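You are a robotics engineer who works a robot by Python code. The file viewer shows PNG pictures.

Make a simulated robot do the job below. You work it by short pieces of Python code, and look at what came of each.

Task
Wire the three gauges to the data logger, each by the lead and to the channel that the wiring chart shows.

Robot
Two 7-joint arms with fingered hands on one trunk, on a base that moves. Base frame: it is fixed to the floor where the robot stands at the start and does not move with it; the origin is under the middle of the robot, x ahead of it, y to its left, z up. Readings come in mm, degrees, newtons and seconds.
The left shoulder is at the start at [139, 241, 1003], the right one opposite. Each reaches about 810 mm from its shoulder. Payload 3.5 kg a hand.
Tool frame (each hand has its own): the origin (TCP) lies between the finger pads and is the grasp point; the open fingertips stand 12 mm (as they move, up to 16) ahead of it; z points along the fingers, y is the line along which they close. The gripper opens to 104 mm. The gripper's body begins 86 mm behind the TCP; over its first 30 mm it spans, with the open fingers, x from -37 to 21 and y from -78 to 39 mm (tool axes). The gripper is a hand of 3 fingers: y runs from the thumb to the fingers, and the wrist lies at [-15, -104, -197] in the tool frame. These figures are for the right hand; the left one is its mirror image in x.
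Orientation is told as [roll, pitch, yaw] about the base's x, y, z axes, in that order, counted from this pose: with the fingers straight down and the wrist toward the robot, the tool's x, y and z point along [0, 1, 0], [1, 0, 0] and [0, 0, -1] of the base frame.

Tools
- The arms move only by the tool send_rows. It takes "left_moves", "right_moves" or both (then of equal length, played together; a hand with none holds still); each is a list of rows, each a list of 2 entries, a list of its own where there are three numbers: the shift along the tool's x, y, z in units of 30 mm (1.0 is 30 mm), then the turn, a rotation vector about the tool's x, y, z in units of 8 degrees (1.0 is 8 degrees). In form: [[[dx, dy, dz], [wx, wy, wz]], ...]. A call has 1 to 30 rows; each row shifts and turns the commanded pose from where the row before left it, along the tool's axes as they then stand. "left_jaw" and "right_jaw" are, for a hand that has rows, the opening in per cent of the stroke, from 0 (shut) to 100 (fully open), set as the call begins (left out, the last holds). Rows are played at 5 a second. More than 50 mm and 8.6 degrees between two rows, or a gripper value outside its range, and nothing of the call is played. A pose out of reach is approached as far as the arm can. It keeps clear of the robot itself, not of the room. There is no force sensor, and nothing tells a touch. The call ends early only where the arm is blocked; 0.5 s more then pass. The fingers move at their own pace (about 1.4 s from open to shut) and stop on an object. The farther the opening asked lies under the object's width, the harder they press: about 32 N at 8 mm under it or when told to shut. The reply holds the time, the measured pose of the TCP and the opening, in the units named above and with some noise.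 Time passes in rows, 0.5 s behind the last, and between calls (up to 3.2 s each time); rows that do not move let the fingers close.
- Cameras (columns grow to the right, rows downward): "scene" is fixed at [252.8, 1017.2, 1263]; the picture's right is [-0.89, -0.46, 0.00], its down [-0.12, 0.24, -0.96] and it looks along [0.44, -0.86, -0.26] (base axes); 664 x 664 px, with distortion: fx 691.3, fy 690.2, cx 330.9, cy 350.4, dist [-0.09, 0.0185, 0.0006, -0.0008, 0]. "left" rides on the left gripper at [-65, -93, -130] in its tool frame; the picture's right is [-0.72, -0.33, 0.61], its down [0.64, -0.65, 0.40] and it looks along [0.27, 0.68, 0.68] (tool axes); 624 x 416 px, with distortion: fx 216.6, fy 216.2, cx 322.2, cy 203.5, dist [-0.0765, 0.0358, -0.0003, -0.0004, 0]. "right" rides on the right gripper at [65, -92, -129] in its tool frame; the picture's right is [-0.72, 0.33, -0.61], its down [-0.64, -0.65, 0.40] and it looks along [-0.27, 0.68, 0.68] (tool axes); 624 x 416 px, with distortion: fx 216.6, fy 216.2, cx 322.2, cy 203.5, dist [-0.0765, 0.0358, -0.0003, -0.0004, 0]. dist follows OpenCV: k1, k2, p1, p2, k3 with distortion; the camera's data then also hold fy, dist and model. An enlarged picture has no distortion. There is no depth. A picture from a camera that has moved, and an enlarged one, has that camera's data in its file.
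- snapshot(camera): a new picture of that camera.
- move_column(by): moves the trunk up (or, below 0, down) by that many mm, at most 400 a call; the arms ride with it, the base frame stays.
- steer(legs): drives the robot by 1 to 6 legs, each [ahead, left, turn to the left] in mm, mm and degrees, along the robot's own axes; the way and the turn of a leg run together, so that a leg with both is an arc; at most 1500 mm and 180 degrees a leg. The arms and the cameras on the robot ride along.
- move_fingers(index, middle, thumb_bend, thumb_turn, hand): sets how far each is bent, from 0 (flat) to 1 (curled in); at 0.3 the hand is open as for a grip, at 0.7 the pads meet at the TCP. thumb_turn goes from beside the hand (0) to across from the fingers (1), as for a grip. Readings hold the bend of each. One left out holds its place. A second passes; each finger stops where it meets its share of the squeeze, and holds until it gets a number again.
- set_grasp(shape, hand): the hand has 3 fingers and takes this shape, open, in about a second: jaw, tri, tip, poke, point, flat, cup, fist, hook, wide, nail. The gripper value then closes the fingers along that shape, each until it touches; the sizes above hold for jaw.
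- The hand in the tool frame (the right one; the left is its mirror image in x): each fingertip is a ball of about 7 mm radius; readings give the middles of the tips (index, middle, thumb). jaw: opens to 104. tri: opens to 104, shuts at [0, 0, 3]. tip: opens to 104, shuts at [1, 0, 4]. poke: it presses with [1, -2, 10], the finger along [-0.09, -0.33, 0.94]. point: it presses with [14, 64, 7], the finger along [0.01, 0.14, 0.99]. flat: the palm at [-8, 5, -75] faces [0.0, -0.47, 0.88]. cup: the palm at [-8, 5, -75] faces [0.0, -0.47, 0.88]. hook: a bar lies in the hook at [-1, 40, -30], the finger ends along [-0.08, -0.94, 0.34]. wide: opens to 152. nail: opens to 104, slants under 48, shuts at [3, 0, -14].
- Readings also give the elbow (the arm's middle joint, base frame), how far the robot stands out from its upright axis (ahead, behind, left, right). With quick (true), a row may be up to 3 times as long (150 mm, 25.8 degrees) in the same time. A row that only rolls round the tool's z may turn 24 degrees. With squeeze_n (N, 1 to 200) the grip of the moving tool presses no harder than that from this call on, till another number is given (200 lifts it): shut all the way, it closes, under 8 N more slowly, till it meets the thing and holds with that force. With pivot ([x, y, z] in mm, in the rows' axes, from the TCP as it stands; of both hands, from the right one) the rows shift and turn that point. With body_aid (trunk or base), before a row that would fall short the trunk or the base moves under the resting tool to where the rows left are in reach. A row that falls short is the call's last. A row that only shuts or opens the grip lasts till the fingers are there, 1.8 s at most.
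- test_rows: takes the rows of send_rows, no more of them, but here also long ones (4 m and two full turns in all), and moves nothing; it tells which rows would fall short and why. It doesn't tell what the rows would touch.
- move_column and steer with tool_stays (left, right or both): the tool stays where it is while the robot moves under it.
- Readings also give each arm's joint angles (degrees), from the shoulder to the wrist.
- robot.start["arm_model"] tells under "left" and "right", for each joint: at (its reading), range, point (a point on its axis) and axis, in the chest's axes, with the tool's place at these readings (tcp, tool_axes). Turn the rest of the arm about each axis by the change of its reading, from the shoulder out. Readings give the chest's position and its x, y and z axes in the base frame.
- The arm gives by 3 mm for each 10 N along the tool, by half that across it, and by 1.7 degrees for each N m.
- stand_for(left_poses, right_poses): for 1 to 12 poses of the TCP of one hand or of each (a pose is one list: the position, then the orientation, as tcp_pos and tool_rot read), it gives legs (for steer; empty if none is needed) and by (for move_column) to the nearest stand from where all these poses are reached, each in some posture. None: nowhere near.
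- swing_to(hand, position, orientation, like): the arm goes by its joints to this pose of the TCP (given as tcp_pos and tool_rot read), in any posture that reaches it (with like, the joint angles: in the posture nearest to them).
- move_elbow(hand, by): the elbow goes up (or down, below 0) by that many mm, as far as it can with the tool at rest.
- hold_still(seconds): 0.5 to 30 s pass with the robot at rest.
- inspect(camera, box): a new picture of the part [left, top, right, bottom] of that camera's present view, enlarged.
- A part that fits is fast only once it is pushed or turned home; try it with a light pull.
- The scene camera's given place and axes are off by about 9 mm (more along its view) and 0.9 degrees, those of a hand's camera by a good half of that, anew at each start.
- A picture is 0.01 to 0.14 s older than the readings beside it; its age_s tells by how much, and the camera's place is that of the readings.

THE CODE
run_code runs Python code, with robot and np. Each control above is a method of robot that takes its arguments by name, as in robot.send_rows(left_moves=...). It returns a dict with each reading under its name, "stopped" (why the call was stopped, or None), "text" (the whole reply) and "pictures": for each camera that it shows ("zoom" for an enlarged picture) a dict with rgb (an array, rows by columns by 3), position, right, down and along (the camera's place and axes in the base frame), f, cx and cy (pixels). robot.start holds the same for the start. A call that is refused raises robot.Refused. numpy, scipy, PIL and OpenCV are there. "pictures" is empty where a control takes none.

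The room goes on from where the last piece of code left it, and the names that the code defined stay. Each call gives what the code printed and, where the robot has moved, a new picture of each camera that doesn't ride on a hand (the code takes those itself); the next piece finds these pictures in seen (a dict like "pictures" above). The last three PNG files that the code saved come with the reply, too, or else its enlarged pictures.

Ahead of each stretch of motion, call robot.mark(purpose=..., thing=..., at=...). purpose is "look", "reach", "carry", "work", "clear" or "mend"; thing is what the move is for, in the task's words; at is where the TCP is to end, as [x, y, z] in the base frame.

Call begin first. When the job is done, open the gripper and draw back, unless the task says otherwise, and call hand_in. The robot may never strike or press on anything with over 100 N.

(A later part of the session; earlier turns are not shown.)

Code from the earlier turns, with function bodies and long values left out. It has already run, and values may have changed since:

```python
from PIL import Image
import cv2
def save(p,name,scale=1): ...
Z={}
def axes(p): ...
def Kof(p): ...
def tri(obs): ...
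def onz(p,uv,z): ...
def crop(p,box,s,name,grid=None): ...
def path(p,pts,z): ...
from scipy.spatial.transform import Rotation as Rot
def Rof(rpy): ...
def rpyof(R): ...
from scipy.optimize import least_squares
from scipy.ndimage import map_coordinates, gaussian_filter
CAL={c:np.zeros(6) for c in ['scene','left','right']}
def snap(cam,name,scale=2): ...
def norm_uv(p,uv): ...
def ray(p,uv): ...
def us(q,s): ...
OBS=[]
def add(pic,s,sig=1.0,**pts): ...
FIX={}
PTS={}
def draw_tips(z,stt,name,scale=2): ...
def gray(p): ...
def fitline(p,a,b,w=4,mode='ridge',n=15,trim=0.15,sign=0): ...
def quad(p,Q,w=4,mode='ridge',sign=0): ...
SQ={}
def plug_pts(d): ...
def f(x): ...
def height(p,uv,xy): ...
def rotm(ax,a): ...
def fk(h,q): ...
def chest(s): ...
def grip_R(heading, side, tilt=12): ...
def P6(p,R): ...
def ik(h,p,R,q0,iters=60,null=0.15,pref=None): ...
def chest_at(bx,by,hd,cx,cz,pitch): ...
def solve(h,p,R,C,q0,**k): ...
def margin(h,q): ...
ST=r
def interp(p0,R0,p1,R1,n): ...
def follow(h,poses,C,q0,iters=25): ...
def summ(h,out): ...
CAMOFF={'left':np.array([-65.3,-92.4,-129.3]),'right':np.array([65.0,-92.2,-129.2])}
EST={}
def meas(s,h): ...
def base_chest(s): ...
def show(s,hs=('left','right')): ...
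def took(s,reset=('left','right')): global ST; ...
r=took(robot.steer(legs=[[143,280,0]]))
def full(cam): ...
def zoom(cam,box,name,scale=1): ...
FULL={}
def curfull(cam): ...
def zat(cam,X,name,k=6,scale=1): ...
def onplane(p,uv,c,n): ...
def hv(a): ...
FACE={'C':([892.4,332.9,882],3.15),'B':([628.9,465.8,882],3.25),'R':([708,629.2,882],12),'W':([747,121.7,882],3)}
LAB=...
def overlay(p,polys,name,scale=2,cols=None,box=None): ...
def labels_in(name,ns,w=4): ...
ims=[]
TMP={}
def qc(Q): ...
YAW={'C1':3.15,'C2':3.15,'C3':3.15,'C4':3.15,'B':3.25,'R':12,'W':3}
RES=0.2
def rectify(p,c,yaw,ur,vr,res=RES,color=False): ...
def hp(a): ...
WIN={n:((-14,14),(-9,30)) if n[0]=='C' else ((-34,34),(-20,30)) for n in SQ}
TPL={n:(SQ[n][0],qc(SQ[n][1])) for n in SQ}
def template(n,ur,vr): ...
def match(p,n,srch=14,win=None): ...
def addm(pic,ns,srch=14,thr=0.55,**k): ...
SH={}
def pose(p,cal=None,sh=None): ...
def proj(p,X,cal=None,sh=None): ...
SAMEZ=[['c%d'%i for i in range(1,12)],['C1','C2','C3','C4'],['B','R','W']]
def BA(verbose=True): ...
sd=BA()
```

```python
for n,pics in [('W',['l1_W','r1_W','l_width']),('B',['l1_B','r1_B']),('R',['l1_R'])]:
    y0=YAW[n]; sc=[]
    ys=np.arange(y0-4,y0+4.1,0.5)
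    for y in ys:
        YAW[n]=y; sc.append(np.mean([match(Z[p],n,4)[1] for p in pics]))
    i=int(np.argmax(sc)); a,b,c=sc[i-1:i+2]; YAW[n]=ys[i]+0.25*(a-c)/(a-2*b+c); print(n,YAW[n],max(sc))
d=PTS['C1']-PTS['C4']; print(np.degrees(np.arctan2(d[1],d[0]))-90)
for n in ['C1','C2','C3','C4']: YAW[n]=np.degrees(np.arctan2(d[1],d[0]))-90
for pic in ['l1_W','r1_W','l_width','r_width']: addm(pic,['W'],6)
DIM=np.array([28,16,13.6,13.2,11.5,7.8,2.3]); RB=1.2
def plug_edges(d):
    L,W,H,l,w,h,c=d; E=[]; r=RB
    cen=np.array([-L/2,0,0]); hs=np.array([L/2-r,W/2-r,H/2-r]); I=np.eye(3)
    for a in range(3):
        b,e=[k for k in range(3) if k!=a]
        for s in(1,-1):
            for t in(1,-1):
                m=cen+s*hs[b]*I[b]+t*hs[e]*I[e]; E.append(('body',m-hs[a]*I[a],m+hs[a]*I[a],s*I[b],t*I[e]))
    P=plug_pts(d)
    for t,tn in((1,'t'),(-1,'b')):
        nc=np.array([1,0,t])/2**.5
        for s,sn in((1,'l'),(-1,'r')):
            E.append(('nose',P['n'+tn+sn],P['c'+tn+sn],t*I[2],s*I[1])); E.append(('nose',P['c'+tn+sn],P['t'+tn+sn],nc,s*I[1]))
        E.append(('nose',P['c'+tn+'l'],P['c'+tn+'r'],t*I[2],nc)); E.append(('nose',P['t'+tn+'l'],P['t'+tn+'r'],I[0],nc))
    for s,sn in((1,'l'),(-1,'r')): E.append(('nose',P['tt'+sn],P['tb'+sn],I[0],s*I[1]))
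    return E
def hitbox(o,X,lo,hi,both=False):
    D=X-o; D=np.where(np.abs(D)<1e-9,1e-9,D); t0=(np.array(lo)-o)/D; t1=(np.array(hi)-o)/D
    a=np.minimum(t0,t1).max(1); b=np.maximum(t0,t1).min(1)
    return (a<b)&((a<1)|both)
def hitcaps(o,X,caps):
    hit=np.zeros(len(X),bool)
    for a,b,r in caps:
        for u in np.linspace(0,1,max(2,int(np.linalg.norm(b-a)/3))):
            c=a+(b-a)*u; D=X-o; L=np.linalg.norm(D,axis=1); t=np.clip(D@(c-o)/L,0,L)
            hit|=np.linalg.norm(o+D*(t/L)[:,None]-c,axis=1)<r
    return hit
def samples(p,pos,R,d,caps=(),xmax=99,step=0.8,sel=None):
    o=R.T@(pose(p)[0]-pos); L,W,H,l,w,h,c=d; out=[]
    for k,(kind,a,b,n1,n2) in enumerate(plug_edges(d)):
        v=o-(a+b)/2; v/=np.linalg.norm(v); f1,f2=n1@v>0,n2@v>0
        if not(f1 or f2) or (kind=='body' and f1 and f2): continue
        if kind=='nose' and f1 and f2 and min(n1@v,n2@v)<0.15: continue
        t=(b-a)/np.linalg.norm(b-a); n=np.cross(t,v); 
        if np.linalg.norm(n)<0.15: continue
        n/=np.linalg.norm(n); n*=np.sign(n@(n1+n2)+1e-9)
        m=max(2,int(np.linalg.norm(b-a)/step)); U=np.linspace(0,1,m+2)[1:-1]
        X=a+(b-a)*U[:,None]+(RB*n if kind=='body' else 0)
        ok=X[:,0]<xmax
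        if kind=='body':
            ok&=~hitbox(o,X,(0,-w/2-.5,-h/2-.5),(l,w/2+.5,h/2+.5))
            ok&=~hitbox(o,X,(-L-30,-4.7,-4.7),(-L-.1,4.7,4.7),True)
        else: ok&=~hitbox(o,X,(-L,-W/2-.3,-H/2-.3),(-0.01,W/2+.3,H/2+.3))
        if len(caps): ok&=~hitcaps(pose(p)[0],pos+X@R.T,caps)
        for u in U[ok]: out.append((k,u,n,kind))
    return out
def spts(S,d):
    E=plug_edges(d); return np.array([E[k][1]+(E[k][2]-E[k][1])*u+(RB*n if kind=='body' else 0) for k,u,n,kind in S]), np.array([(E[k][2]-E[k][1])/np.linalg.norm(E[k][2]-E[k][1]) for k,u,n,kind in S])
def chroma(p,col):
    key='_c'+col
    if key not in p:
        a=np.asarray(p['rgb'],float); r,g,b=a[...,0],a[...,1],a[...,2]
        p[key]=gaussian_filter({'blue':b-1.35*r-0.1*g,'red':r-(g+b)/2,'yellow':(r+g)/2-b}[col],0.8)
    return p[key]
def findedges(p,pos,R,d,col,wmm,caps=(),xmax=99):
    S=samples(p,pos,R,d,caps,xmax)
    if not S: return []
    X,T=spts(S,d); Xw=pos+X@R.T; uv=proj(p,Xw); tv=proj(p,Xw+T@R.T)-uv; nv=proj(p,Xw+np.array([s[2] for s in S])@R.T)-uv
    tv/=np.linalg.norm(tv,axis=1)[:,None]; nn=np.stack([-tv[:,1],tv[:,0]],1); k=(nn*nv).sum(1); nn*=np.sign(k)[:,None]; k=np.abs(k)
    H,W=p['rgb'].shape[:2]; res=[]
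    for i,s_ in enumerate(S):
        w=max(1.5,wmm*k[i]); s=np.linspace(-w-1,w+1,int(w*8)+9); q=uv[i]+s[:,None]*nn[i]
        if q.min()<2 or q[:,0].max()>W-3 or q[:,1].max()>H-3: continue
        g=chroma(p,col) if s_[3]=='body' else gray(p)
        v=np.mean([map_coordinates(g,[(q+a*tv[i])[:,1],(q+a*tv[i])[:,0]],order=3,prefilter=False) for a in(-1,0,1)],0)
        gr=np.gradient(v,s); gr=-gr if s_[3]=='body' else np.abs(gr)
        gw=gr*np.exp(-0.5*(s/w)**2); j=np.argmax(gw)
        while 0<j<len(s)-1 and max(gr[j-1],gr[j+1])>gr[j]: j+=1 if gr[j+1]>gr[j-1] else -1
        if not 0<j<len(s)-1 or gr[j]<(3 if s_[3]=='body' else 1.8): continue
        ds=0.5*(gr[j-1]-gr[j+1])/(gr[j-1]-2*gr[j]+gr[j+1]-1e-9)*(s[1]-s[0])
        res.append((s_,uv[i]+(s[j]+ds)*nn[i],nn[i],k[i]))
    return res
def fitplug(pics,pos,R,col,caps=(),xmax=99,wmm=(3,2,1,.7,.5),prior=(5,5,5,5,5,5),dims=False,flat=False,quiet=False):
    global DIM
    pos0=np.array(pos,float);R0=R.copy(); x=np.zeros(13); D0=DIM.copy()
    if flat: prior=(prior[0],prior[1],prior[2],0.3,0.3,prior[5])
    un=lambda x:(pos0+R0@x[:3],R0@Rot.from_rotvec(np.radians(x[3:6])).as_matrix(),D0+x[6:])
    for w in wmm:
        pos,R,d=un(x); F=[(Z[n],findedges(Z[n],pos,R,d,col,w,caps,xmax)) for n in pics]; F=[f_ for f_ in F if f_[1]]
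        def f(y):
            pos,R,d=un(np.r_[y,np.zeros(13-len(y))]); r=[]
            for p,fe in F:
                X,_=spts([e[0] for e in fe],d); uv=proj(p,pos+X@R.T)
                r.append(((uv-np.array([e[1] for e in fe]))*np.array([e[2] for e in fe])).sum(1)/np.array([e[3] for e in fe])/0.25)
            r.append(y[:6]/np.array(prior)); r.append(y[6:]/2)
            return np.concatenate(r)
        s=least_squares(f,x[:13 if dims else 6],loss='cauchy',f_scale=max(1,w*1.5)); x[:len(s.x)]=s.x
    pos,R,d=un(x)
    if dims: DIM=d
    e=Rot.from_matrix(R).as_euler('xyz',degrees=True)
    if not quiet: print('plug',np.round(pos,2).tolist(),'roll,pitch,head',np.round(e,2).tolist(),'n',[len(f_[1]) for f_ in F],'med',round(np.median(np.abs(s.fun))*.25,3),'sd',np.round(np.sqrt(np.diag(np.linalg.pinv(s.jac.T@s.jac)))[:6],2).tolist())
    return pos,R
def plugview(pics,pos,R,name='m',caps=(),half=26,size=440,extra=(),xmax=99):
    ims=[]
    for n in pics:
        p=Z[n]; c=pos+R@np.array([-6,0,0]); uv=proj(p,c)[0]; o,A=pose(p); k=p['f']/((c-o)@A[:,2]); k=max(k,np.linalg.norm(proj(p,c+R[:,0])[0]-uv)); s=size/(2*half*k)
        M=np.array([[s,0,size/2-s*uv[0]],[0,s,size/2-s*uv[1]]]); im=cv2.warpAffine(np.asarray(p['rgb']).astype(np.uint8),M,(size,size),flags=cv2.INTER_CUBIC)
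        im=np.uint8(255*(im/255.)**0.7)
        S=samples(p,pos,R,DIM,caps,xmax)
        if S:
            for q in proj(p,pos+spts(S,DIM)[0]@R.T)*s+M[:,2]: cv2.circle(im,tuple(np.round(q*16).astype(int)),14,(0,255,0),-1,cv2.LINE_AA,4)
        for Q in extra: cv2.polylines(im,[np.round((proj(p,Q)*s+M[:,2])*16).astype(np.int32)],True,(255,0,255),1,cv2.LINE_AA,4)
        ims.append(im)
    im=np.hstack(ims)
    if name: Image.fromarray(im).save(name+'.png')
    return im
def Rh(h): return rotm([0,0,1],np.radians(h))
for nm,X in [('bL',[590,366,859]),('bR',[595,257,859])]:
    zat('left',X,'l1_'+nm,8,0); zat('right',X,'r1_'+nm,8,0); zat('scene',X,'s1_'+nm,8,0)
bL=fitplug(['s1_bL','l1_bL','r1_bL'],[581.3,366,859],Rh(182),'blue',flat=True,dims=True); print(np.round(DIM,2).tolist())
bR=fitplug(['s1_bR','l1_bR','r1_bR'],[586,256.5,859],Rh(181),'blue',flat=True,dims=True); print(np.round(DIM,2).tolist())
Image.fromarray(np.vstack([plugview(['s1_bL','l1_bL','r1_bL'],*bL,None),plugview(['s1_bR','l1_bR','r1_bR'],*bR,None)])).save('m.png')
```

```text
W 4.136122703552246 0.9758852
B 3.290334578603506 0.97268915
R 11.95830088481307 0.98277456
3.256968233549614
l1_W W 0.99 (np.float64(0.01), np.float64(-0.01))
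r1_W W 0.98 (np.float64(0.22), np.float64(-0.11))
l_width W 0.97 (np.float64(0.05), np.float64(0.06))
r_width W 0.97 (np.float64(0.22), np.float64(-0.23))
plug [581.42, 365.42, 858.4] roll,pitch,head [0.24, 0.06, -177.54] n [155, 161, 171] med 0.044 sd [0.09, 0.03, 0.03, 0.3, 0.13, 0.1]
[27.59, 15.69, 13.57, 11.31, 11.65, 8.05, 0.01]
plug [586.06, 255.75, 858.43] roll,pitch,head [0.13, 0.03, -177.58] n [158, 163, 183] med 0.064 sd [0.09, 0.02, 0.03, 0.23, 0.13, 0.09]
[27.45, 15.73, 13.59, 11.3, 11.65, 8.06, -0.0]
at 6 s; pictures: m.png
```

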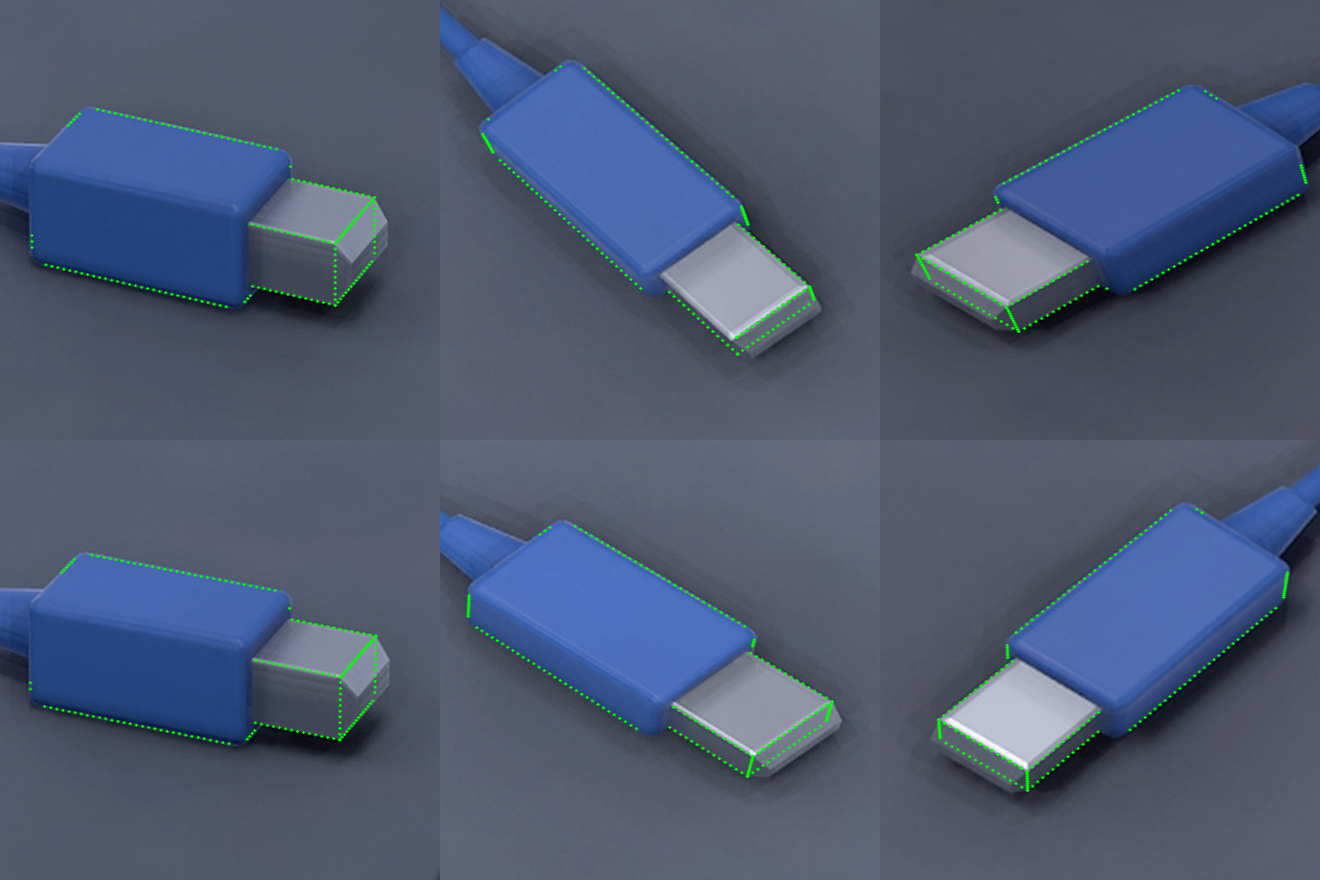

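```python
DIM=np.array([27.7,15.75,13.6,13.7,11.7,8.05,2.4])
def plan(p0,R0,wps,v=36,w=7.8,n=None,ease=True,rnd=True):
    # dense polyline in (pos, rot), timed by the slower of shift and turn
    P=[np.array(p0,float)];Rs=[R0];T=[0]
    for wp in wps:
        p,R=np.array(wp[0],float),wp[1]; vv=wp[2] if len(wp)>2 else v
        t=max(np.linalg.norm(p-P[-1])/vv,np.degrees(np.linalg.norm(Rot.from_matrix(Rs[-1].T@R).as_rotvec()))/w,1e-3)
        P.append(p);Rs.append(R);T.append(T[-1]+t)
    T=np.array(T); tot=T[-1]
    ne=int(np.ceil(tot+(1.5 if ease and tot>2 else 0))); n=max(n or 0,ne,1)
    sp=np.ones(n)
    if ease and n>=4: sp[0]=0.55; sp[-1]=0.35; sp[-2]=0.75
    s=np.cumsum(sp)/sp.sum()*tot
    def at(t):
        t=min(max(t,0),tot); i=min(np.searchsorted(T,t,'right')-1,len(T)-2); u=(t-T[i])/(T[i+1]-T[i])
        return P[i]+(P[i+1]-P[i])*u, Rs[i]@Rot.from_rotvec(Rot.from_matrix(Rs[i].T@Rs[i+1]).as_rotvec()*u).as_matrix()
    out=[]
    for t in s:
        d=min(0.8,t,tot-t) if rnd else 0
        out.append(((at(t-d)[0]+at(t)[0]+at(t+d)[0])/3,at(t)[1]))
    return out
def torows(p,R,poses):
    rows=[]
    for p1,R1 in poses:
        rows.append([[float(x) for x in R.T@(p1-p)/30],[float(x) for x in Rot.from_matrix(R.T@R1).as_rotvec(degrees=True)/8]]); p,R=p1,R1
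    return rows
def prep(left=None,right=None,**k):
    W={h:w for h,w in(('left',left),('right',right)) if w}
    n=max(len(plan(*EST[h],W[h],**k)) for h in W)
    PS={h:plan(*EST[h],W[h],n=n,**k) for h in W}
    return PS,{h+'_moves':torows(*EST[h],PS[h]) for h in W}
def test(left=None,right=None,**k):
    PS,rows=prep(left,right,**k); n=len(list(PS.values())[0]); print('rows',n)
    if n>30:
        idx=np.unique(np.linspace(0,n-1,30).round().astype(int)); rows={h+'_moves':torows(*EST[h],[PS[h][i] for i in idx]) for h in PS}
    print(robot.test_rows(**rows)['text'])
    C=chest(ST)
    for h in PS:
        out=follow(h,PS[h],C,ST[h+'_joint angles'],12); print(h,summ(h,out),np.round(out[-1][0]),'elbow',out[-1][3][3],'wrist',out[-1][3][5])
def go(left=None,right=None,opts={},gain=None,hold=0,**k):
    global ST
    PS,rows=prep(left,right,**k)
    for h in PS: rows[h+'_moves']+=[[[0,0,0],[0,0,0]]]*hold
    n=len(list(rows.values())[0]); m=int(np.ceil(n/30)); ch=int(np.ceil(n/m))
    for i in range(0,n,ch):
        r=robot.send_rows(**{a:b[i:i+ch] for a,b in rows.items()},**(opts if i==0 else {})); ST=r
        if r['stopped']: break
    for h in PS:
        p,R=PS[h][-1]; pm,Rm=meas(r,h); big=np.linalg.norm(p-EST[h][0])>40
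        dr=Rot.from_matrix(R.T@Rm).as_rotvec(degrees=True)
        print(h,'meas-cmd',np.round(pm-p,1),np.round(dr,2))
        g=1 if r['stopped'] else (gain if gain is not None else (0.6 if big else 0))
        EST[h]=(p+g*(pm-p),R@Rot.from_rotvec(np.radians(dr)*g).as_matrix())
    show(r,tuple(PS)); return r
TILT=9
def grasp_pose(plug,side,a0=-18.8,c0=7.0,tilt=TILT):
    pos,R=plug; hd=np.degrees(np.arctan2(R[1,0],R[0,0])); return pos+a0*hv(hd)+[0,0,c0],grip_R(hd,side,tilt)
gp,gR=grasp_pose(bL,-1); print(gp,rpyof(gR))
WP=[(gp+[-5,5,90],gR),(gp+[0,0,26],gR,22)]
test(left=WP)
```

```text
[600.2 366.2 865.4] [ 9.   0.  92.5]
rows 17
every row is in reach
left fingertips at the last pose, as now bent (base frame): [[603.0, 422.0, 887.0], [586.0, 422.0, 889.0], [602.0, 305.0, 889.0]]
left err 0.0 marg 13 elbz 1212 j4min 72 [ 101.   -2. -121.   72.  100. -100.  159.] elbow [ 505.7  486.1 1211.7] wrist [ 620.6  262.6 1088.5]
at 6 s; pictures: scene
```

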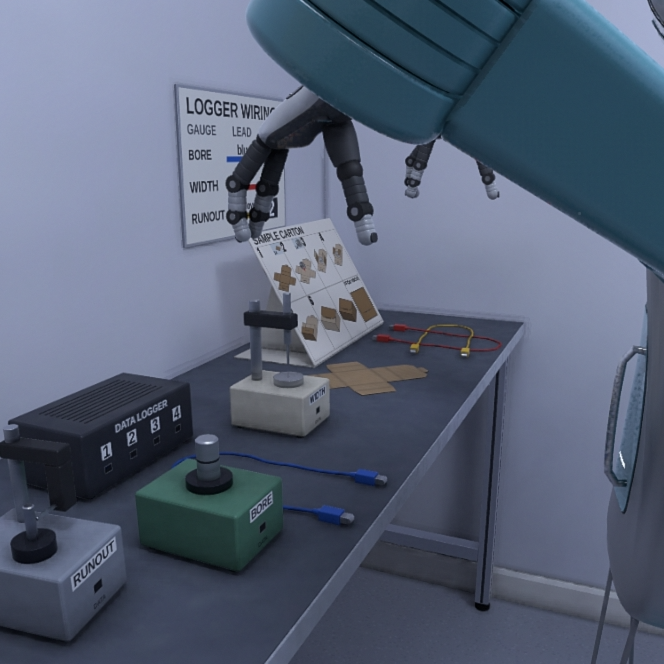

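```python
robot.mark(purpose='reach',thing='blue lead, plug for the BORE gauge',at=[float(v) for v in gp])
r=go(left=WP,opts=dict(left_jaw=29))
snap('left','l2'); Z['l2']['shot']=('left',ST['time'])
z=zat('scene',gp+[0,0,30],'s2',4,0); draw_tips(z,ST,'s2',1.5)
```

```text
left meas-cmd [ 1.4 -1.6 -1.2] [ 0.  -0.2 -0.1]
t 9.8 stopped None base [141.0, 283.0, 0.1] chest [185.7, 282.1, 1208.5] out [569.0, 240.0, 302.0, 540.0]
left [601.6, 364.6, 890.2] [8.8, 0.0, 92.6] w 31.0 q [99.7, -1.7, -118.7, 71.7, 98.7, -101.4, 160.0] elb [506.8, 490.8, 1206.0] tips [[-6.5, 21.4, 3.9], [11.5, 21.9, 4.5], [-0.8, -22.7, 3.2]]
["left joints allow a turn about the tool's z of: [140.0, -40.0]"]
s2 left [[423.3 577.5]]
s2 left [[505.8 586.6]]
s2 left [[543.3 480.6]]
s2 right [[ 1000.5 -1251.6]]
s2 right [[ 1017.2 -1251.1]]
s2 right [[ 1490.1 -1243.9]]
at 10 s; pictures: scene, l2.png, s2.png
```

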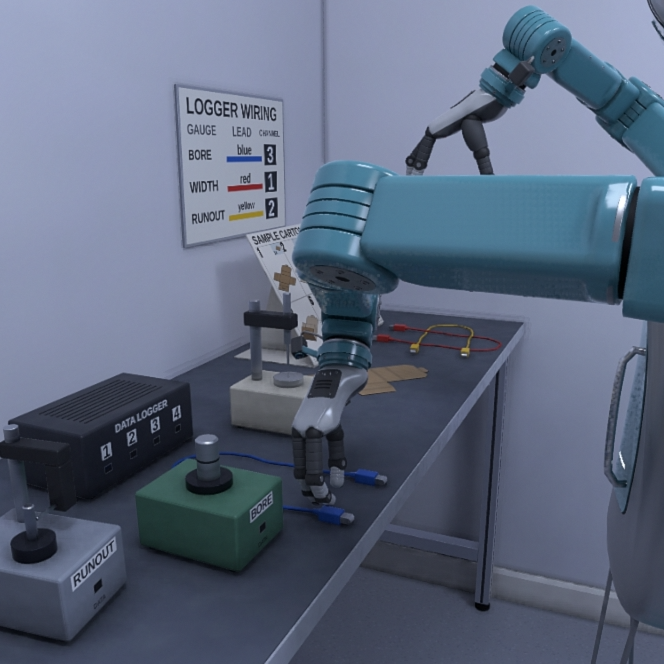

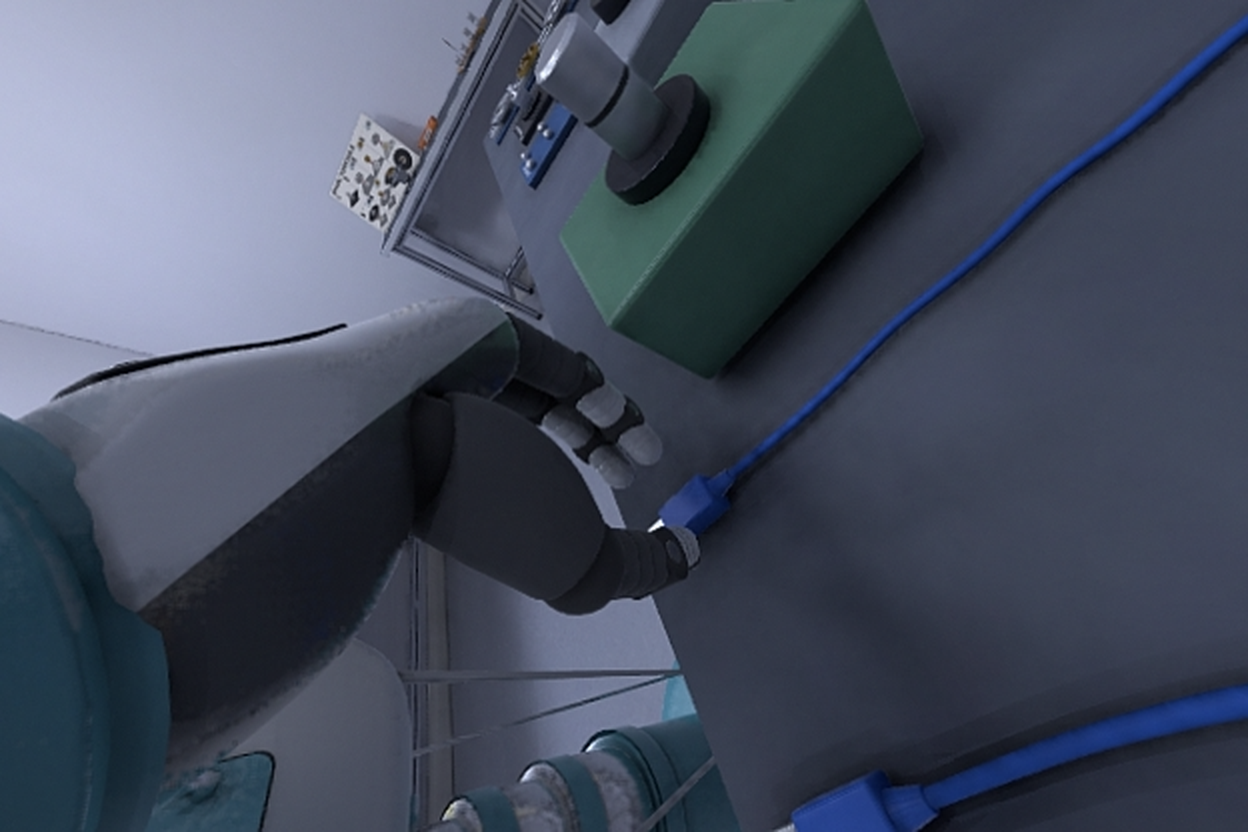

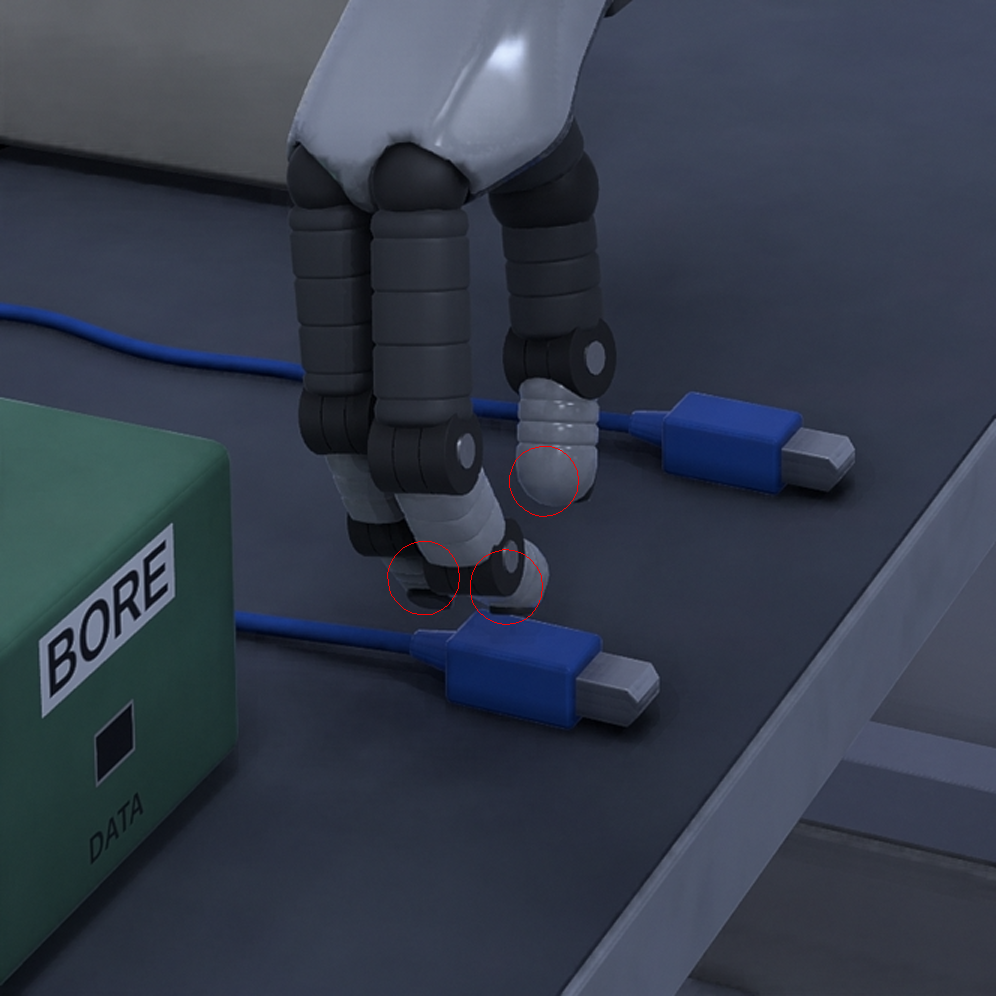

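```python
def toolpose(h):
    # blend of commanded pose, TCP reading and the camera's pose
    p,R=meas(ST,h); c=curfull(h); pc=np.array(c['position'])-R@CAMOFF[h]
    return (p+pc+EST[h][0])/3,R
def fcaps(h,pr=None):
    p,R=pr or toolpose(h); T=np.array(ST[h+'_fingertips']); m=1 if h=='right' else -1; C=[]
    for t,mx in ((T[0],13*m),(T[1],-17*m)):
        dip=t+np.array([(mx-t[0])*.15,12,-13]); pip=t+np.array([(mx-t[0])*.45,23-0.25*(t[1]-15),-40]); mcp=np.array([mx,26,-88.])
        C+=[(t,dip,8.3),(dip,pip,10),(pip,mcp,11)]
    t=T[2]; ip=t+np.array([0,-10,-25]); mp=np.array([t[0],-35+0.45*(t[1]+15),-58]); b=np.array([0,-38,-105.])
    C+=[(t,ip,9.5),(ip,mp,11),(mp,b,16)]
    return [(p+R@a,p+R@b,r) for a,b,r in C]
print(toolpose('left')[0],EST['left'][0],curfull('left')['position']-meas(ST,'left')[1]@CAMOFF['left'])
caps=fcaps('left')
zat('left',bL[0]+[10,0,0],'l2_bL',5,0)
c0=np.array([-10,0,0.])
for pic in ['s1_bL','l1_bL','r1_bL','l2_bL']:
    ps,Rr=fitplug([pic],*bL,'blue',caps=caps if pic=='l2_bL' else (),prior=(3,3,3,.05,.05,.1),wmm=(4,3,2,1,.6))
    OBS.append(('bL0',pic,tuple(proj(Z[pic],ps+Rr@c0)[0]),0.5))
im=plugview(['l2_bL'],ps,Rr,None,caps,size=600)
p,R=toolpose('left'); T=np.array(ST['left_fingertips'])@R.T+p
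FIX['lm2']=T[1]; FIX['lt2']=T[2]
add('s2',1.5,2.5,lm2=(514,572),lt2=(553,470))
sd=BA()
for n in ['c1','W','B','R','C3','bL0']: print(n,PTS[n],sd.get(n))
z=zat('left',p,'l2_t',4,0); draw_tips(z,ST,'l2_t',2)
Image.fromarray(im).save('m.png')
```

```text
[600.9 364.5 890.6] [601.  365.3 890.7] [600.2 363.8 891. ]
plug [584.19, 360.5, 855.31] roll,pitch,head [0.25, 0.06, -177.56] n [167] med 0.055 sd [0.81, 1.87, 1.17, 0.05, 0.05, 0.1]
plug [591.0, 361.87, 826.8] roll,pitch,head [0.24, 0.06, -177.53] n [151] med 0.062 sd [0.37, 0.19, 1.78, 0.05, 0.05, 0.08]
plug [584.86, 366.21, 856.98] roll,pitch,head [0.24, 0.06, -177.55] n [138] med 0.033 sd [0.36, 0.67, 1.46, 0.05, 0.05, 0.08]
plug [582.15, 365.53, 857.29] roll,pitch,head [0.24, 0.06, -177.53] n [68] med 0.022 sd [0.26, 0.29, 0.45, 0.05, 0.05, 0.1]
scene [-4.45, -0.69, 3.77, -0.19, -0.09, 0.31] [1.66, 0.9, 1.66, 0.05, 0.11, 0.08]
left [-1.14, -1.08, 2.06, -0.29, 0.59, 0.33] [1.19, 0.87, 1.01, 0.13, 0.12, 0.1]
right [0.02, -0.9, -15.67, -0.23, 0.08, -0.73] [1.52, 1.26, 1.1, 0.13, 0.11, 0.1]
rms 0.7841098467276739
[('lm', 's_hands', [-1.2, -3.4]), ('li', 's_hands', [-0.8, -2.4]), ('ri', 's_hands', [3.4, -3.1]), ('B', 'r1_B', [1.8, -2.1]), ('bL0', 's1_bL', [-1.6, -0.3]), ('bL0', 'r1_bL', [-0.7, 4.7]), ('lm2', 's2', [-2.0, 3.1]), ('lt2', 's2', [-3.3, 1.1])]
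{('left', 0.0): [0.03, 0.04, -0.08, -0.01, -0.0, -0.02], ('left', 6.0): [-1.1, 0.3, 0.08, -0.01, -0.0, 0.04], ('right', 0.0): [0.26, 0.12, -0.05, -0.0, 0.01, 0.0], ('right', 6.0): [-0.26, -0.16, -0.01, -0.01, -0.01, -0.02], ('left', 9.8): [0.94, -0.41, 0.01, 0.01, 0.02, -0.01]}
c1 [749.7 -53.7 851.9] [1.2 1.3 0.8]
W [745.3 121.1 882.3] [0.9 1.1 0.7]
B [627.6 464.2 882.3] [0.7 0.7 0.7]
R [705.8 627.2 882.4] [1.  0.9 0.8]
C3 [889.6 331.8 882.7] [1.1 1.  0.8]
bL0 [592.1 366.2 856.7] [0.7 0.7 0.7]
l2_t left [[626.7 218.9]]
l2_t left [[512.3 317.5]]
l2_t left [[743.6 600.3]]
at 10 s; pictures: l2_t.png, m.png
```

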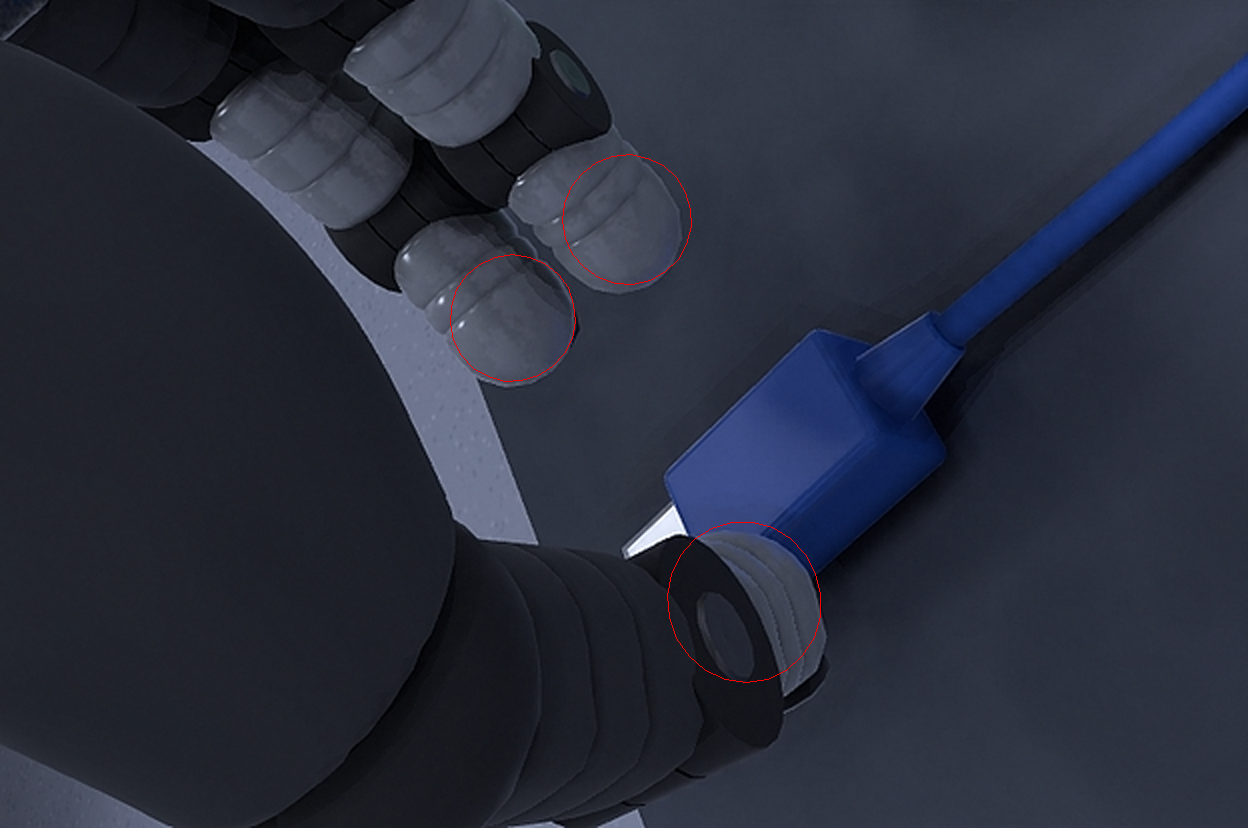

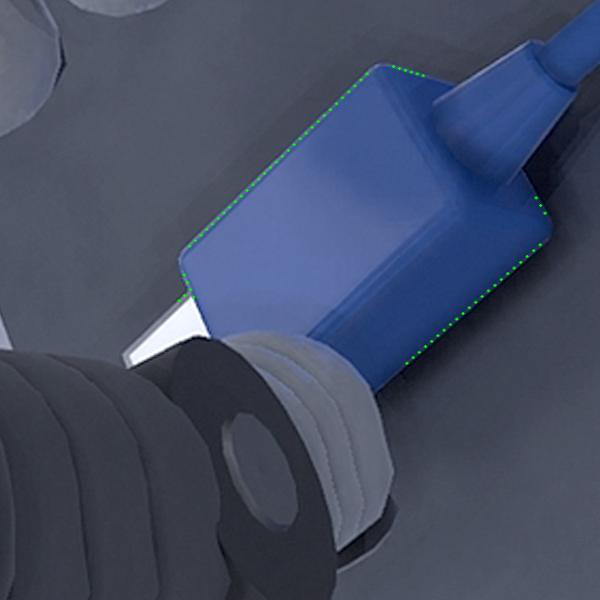

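```python
OBS[:]=[o for o in OBS if not(o[0]=='bL0' and o[1]!='l2_bL')]
sd=BA(False)
bL=fitplug(['s1_bL','l1_bL','r1_bL'],PTS['bL0']-bL[1]@c0,Rh(182.5),'blue',flat=True,wmm=(1.5,1,.7,.5))
for pic in ['s1_bL','l1_bL','r1_bL']:
    ps,Rr=fitplug([pic],*bL,'blue',prior=(.3,.3,.3,.05,.05,.1),wmm=(.8,.5))
    OBS.append(('bL0',pic,tuple(proj(Z[pic],ps+Rr@c0)[0]),0.5))
sd=BA()
for n in ['c1','W','B','R','C3','bL0']: print(n,PTS[n],sd.get(n))
bL=fitplug(['s1_bL','l1_bL','r1_bL','l2_bL'],PTS['bL0']-bL[1]@c0,Rh(182.5),'blue',caps=(),flat=True,wmm=(.8,.5))
plugview(['s1_bL','l1_bL','r1_bL'],*bL,'m');
```

```text
plug [581.55, 367.75, 857.15] roll,pitch,head [-0.03, -0.02, -177.57] n [167, 154, 176] med 0.076 sd [0.05, 0.02, 0.03, 0.2, 0.12, 0.1]
plug [581.68, 367.73, 857.13] roll,pitch,head [-0.03, -0.03, -177.61] n [169] med 0.052 sd [0.12, 0.25, 0.15, 0.05, 0.05, 0.11]
plug [581.3, 367.74, 857.12] roll,pitch,head [-0.04, -0.03, -177.54] n [152] med 0.073 sd [0.08, 0.05, 0.29, 0.05, 0.05, 0.1]
plug [581.71, 367.82, 856.99] roll,pitch,head [-0.03, -0.03, -177.55] n [176] med 0.047 sd [0.15, 0.16, 0.35, 0.05, 0.05, 0.09]
scene [-3.31, -2.98, 1.5, -0.33, -0.2, 0.34] [1.62, 0.82, 1.55, 0.05, 0.11, 0.08]
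left [0.67, -0.77, 3.24, -0.17, 0.39, 0.34] [1.04, 0.82, 0.96, 0.12, 0.11, 0.1]
right [-1.43, -0.56, -13.8, -0.19, 0.2, -0.6] [1.44, 1.16, 1.08, 0.12, 0.1, 0.1]
rms 0.6157004261010854
[('lm', 's_hands', [-1.3, -1.3]), ('ri', 's_hands', [5.0, -4.5]), ('lm2', 's2', [-0.5, 2.3]), ('lt2', 's2', [-1.7, 0.3])]
{('left', 0.0): [0.47, 0.13, 0.04, -0.02, 0.02, -0.02], ('left', 6.0): [-0.78, 0.07, -0.06, 0.01, -0.02, 0.03], ('right', 0.0): [0.11, 0.25, -0.19, -0.01, -0.0, -0.0], ('right', 6.0): [-0.18, -0.28, 0.13, 0.0, 0.01, -0.01], ('left', 9.8): [0.28, -0.25, 0.03, 0.01, 0.01, -0.0]}
c1 [751.2 -54.  850.5] [1.1 1.3 0.8]
W [746.7 120.9 881.4] [0.8 1.  0.7]
B [629.2 463.4 881.3] [0.7 0.7 0.7]
R [707.9 627.  881.3] [0.9 0.9 0.7]
C3 [892.  331.4 881.7] [1.  1.  0.8]
bL0 [592.3 366.4 856.4] [0.6 0.7 0.7]
plug [582.28, 366.0, 856.35] roll,pitch,head [0.04, 0.03, -177.52] n [166, 151, 176, 96] med 0.056 sd [0.04, 0.02, 0.03, 0.19, 0.11, 0.09]
at 10 s; pictures: m.png
```

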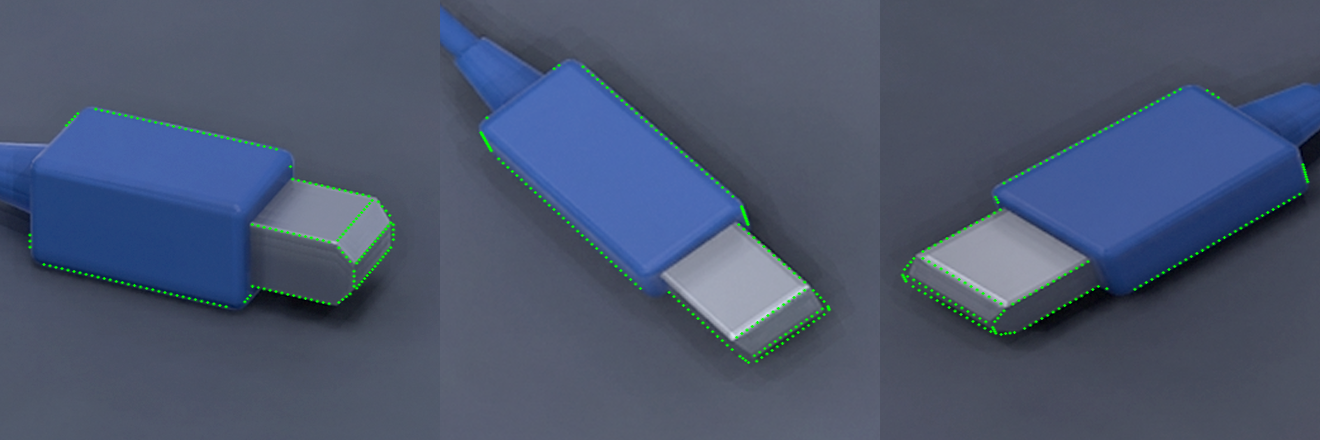

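```python
DIM=np.array([27.7,15.75,13.6,13.1,11.7,8.05,1.85])
ZR=[[[0,0,0],[0,0,0]]]
def jaw(h,val,**k):
    global ST
    ST=robot.send_rows(**{h+'_moves':ZR,h+'_jaw':val},**k); show(ST,(h,)); return ST
EST['left']=(toolpose('left')[0],EST['left'][1])
gp,gR=grasp_pose(bL,-1,c0=5.7); gp=gp+gR[:,1]*0.4; print(gp)
go(left=[(gp,gR)],v=10)
jaw('left',0)
def look_grip(h,name):
    p,R=toolpose(h)
    a=zat(h,p+R@[0,0,4],name+'_h',5,0); b=zat('scene',p+[0,0,5],name+'_s',7,0)
    Image.fromarray(np.hstack([cv2.resize(a['rgb'].astype(np.uint8),(1000,664),interpolation=cv2.INTER_CUBIC),b['rgb'].astype(np.uint8)])).save('m.png')
look_grip('left','g1')
```

```text
[601.  367.2 862.1]
left meas-cmd [-0.1 -0.1  1.1] [ 0.  -0.3 -0.1]
t 11.2 stopped None base [141.0, 283.0, 0.1] chest [185.7, 282.2, 1208.4] out [569.0, 240.0, 302.0, 540.0]
left [600.9, 367.1, 863.2] [8.7, 0.0, 92.6] w 31.0 q [94.4, -1.4, -116.8, 69.4, 93.3, -101.8, 159.9] elb [504.4, 490.1, 1177.2] tips [[-6.4, 21.3, 2.3], [11.5, 21.9, 4.5], [-0.8, -22.7, 3.2]]
["left joints allow a turn about the tool's z of: [140.0, -30.0]"]
t 12.5 stopped None base [141.0, 283.0, 0.1] chest [185.5, 282.3, 1208.3] out [569.0, 240.0, 302.0, 540.0]
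left [599.6, 368.7, 864.7] [8.7, -0.2, 92.8] w 10.1 q [94.5, -1.4, -116.8, 69.5, 93.3, -102.0, 160.0] elb [504.4, 490.1, 1177.2] tips [[-5.8, 10.3, 3.7], [10.3, 10.5, 2.3], [-0.5, -16.2, 2.1]]
["left joints allow a turn about the tool's z of: [140.0, -30.0]"]
at 12 s; pictures: scene, m.png
```

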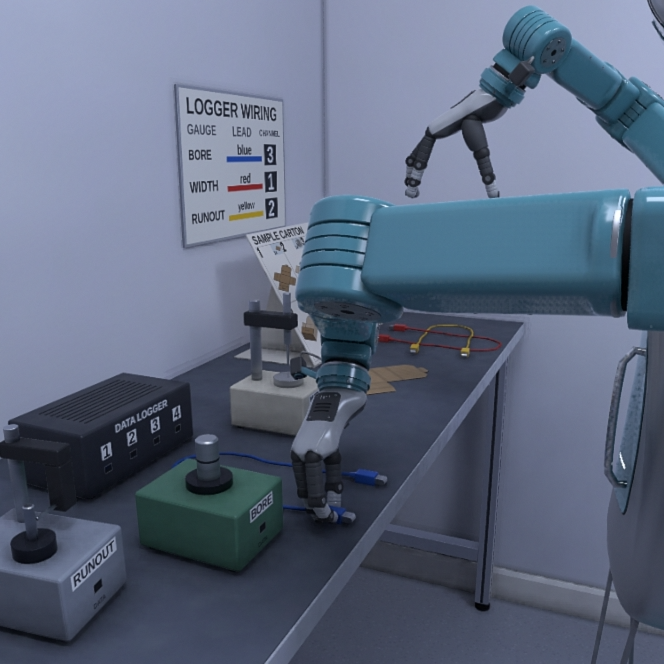

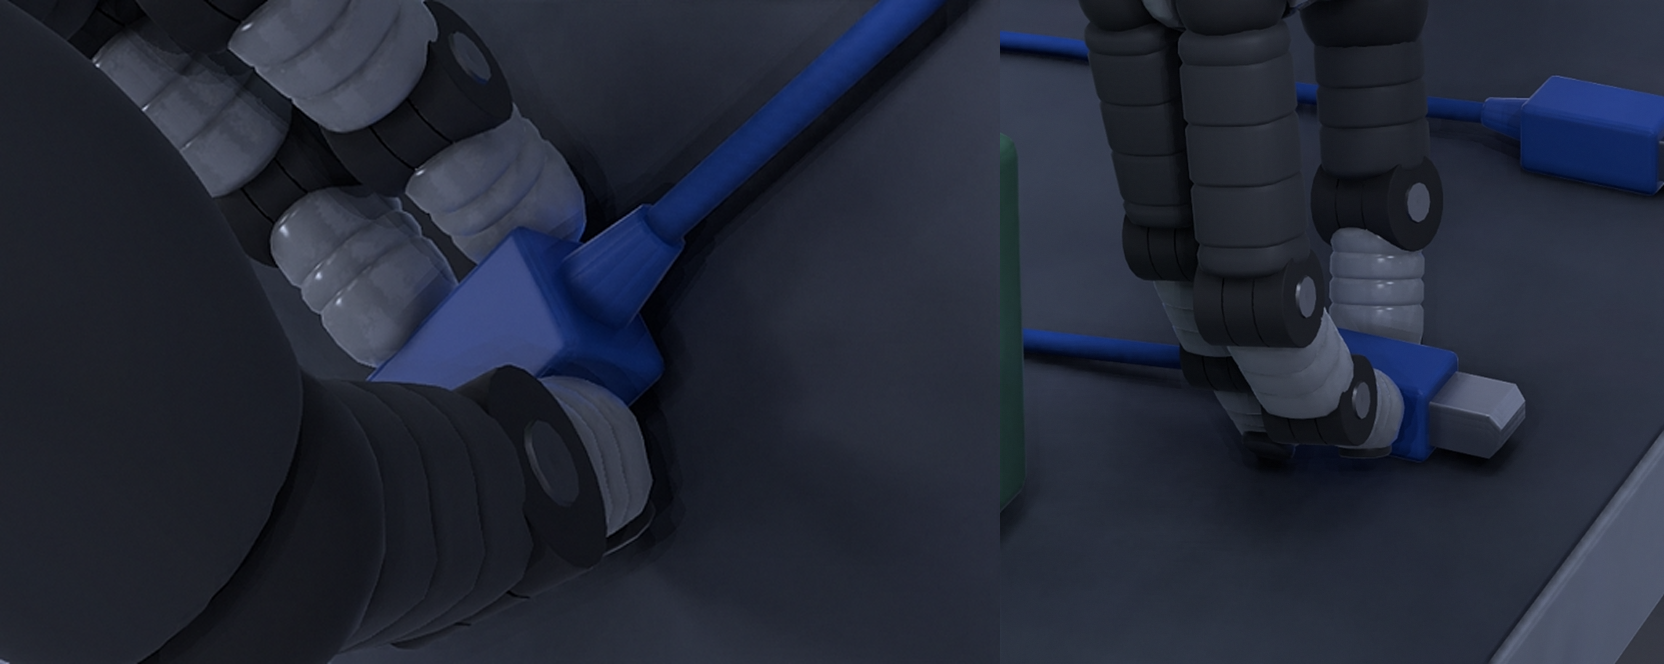

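```python
p,R=toolpose('left'); caps=fcaps('left')
ps,Rr=fitplug(['g1_h','g1_s'],bL[0]+[0,-1,0.5],bL[1],'blue',caps=caps,wmm=(2.5,1.5,1,.6,.5),prior=(2,2,2,4,4,4))
plugview(['g1_h','g1_s'],ps,Rr,'m',caps,size=600)
INH={'left':(R.T@(ps-p),R.T@Rr)}; print(INH['left'][0],rpyof(R))
def tool_for(h,pos,Rp):
    t,Q=INH[h]; R=Rp@Q.T; return np.array(pos)-R@t,R
def sock(n,gap,dy=0,dz=0):
    # pose of the plug's body front when its nose tip is gap mm before the face
    return PTS[n]-(gap+DIM[3])*hv(YAW[n])+dy*hv(YAW[n]+90)+[0,0,dz],Rh(YAW[n])
tp,tR=tool_for('left',*sock('B',12)); print(tp,rpyof(tR))
p0,R0=EST['left']
WP=[(p0+[0,0,25],R0,18),([580,385,910],grip_R(145,-1,9)),([566,415,915],grip_R(92,-1,9)),([568,450,900],grip_R(40,-1,9)),(tp+[-6,0,2],tR),(tp,tR,10)]
test(left=WP)
```

```text
plug [581.58, 363.64, 856.52] roll,pitch,head [0.98, 0.35, -176.75] n [14, 119] med 0.047 sd [0.1, 0.16, 0.09, 0.47, 0.39, 0.44]
[17.5 -3.2  9.8] [ 8.7 -0.2 92.8]
[585.4 457.9 888.3] [  9.1  -1.2 -87.2]
rows 27
every row is in reach
left fingertips at the last pose, as now bent (base frame): [[580.0, 447.0, 884.0], [597.0, 448.0, 888.0], [585.0, 473.0, 886.0]]
left err 0.0 marg 11 elbz 1157 j4min 70 [ 83.  58. -95. 110.  98. -41. -48.] elbow [ 381.3  764.3 1156.8] wrist [ 564.   565.5 1083.2]
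at 12 s; pictures: scene, m.png
```

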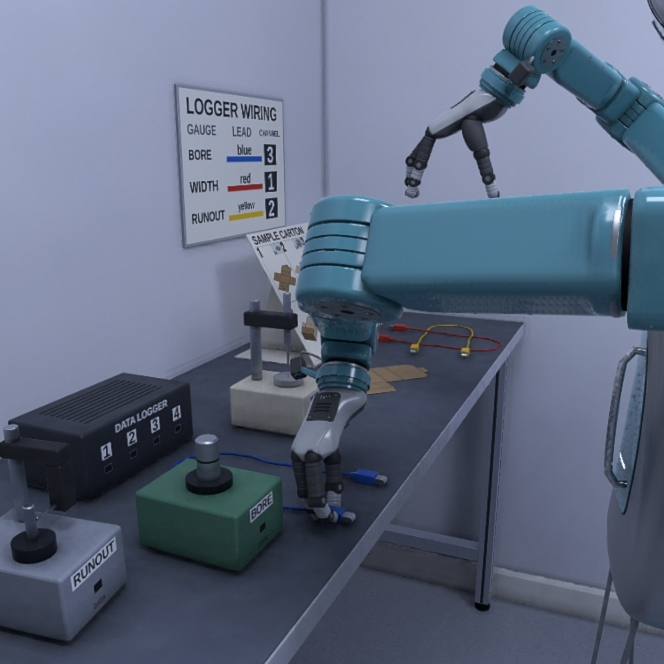

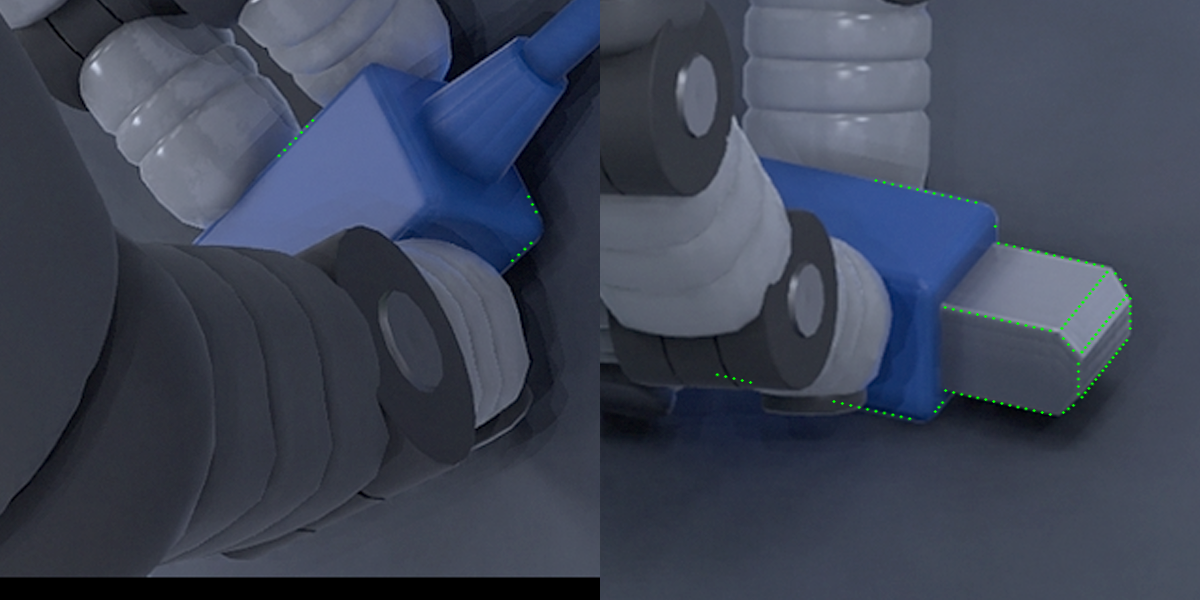

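```python
def hitcaps(o,X,caps):
    hit=np.zeros(len(X),bool)
    for a,b,r in caps:
        for u in np.linspace(0,1,max(2,int(np.linalg.norm(b-a)/3))):
            c=a+(b-a)*u; D=X-o; L=np.linalg.norm(D,axis=1); t=D@(c-o)/L
            hit|=(np.linalg.norm(o+D*(t/L)[:,None]-c,axis=1)<r)&(t<L-1)&(t>0)
    return hit
robot.mark(purpose='carry',thing='blue lead, plug to the BORE gauge',at=[float(v) for v in tp])
r=go(left=WP)
snap('left','l3',0)
a=zat('left',PTS['B']-[15,0,0],'i1_h',4,0); b=zat('scene',PTS['B']-[15,0,0],'i1_s',6,0); c=zat('right',PTS['B']-[15,0,0],'i1_o',5,0)
def sheet(names,name='m',h=560):
    ims=[cv2.resize(Z[n]['rgb'].astype(np.uint8),(int(h*Z[n]['rgb'].shape[1]/Z[n]['rgb'].shape[0]),h),interpolation=cv2.INTER_CUBIC) for n in names]
    im=np.hstack(ims); Image.fromarray(np.uint8(255*(im/255.)**0.8)).save(name+'.png')
sheet(['i1_h','i1_s']); sheet(['l3','i1_o'],'m2')
```

```text
left meas-cmd [-0.8  0.2  1.7] [-0.1 -0.2  0.1]
t 18.4 stopped None base [141.0, 283.0, 0.1] chest [187.3, 281.8, 1206.9] out [495.0, 240.0, 545.0, 540.0]
left [584.6, 458.1, 890.0] [8.9, -1.2, -87.3] w 6.3 q [105.2, 53.7, -124.4, 110.0, 112.3, -27.5, -54.8] elb [403.5, 752.8, 1213.6] tips [[-7.0, 8.3, 3.8], [8.6, 8.9, 2.7], [-1.5, -15.3, 3.3]]
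["left joints allow a turn about the tool's z of: [170.0, -10.0]"]
at 19 s; pictures: scene, m.png, m2.png
```

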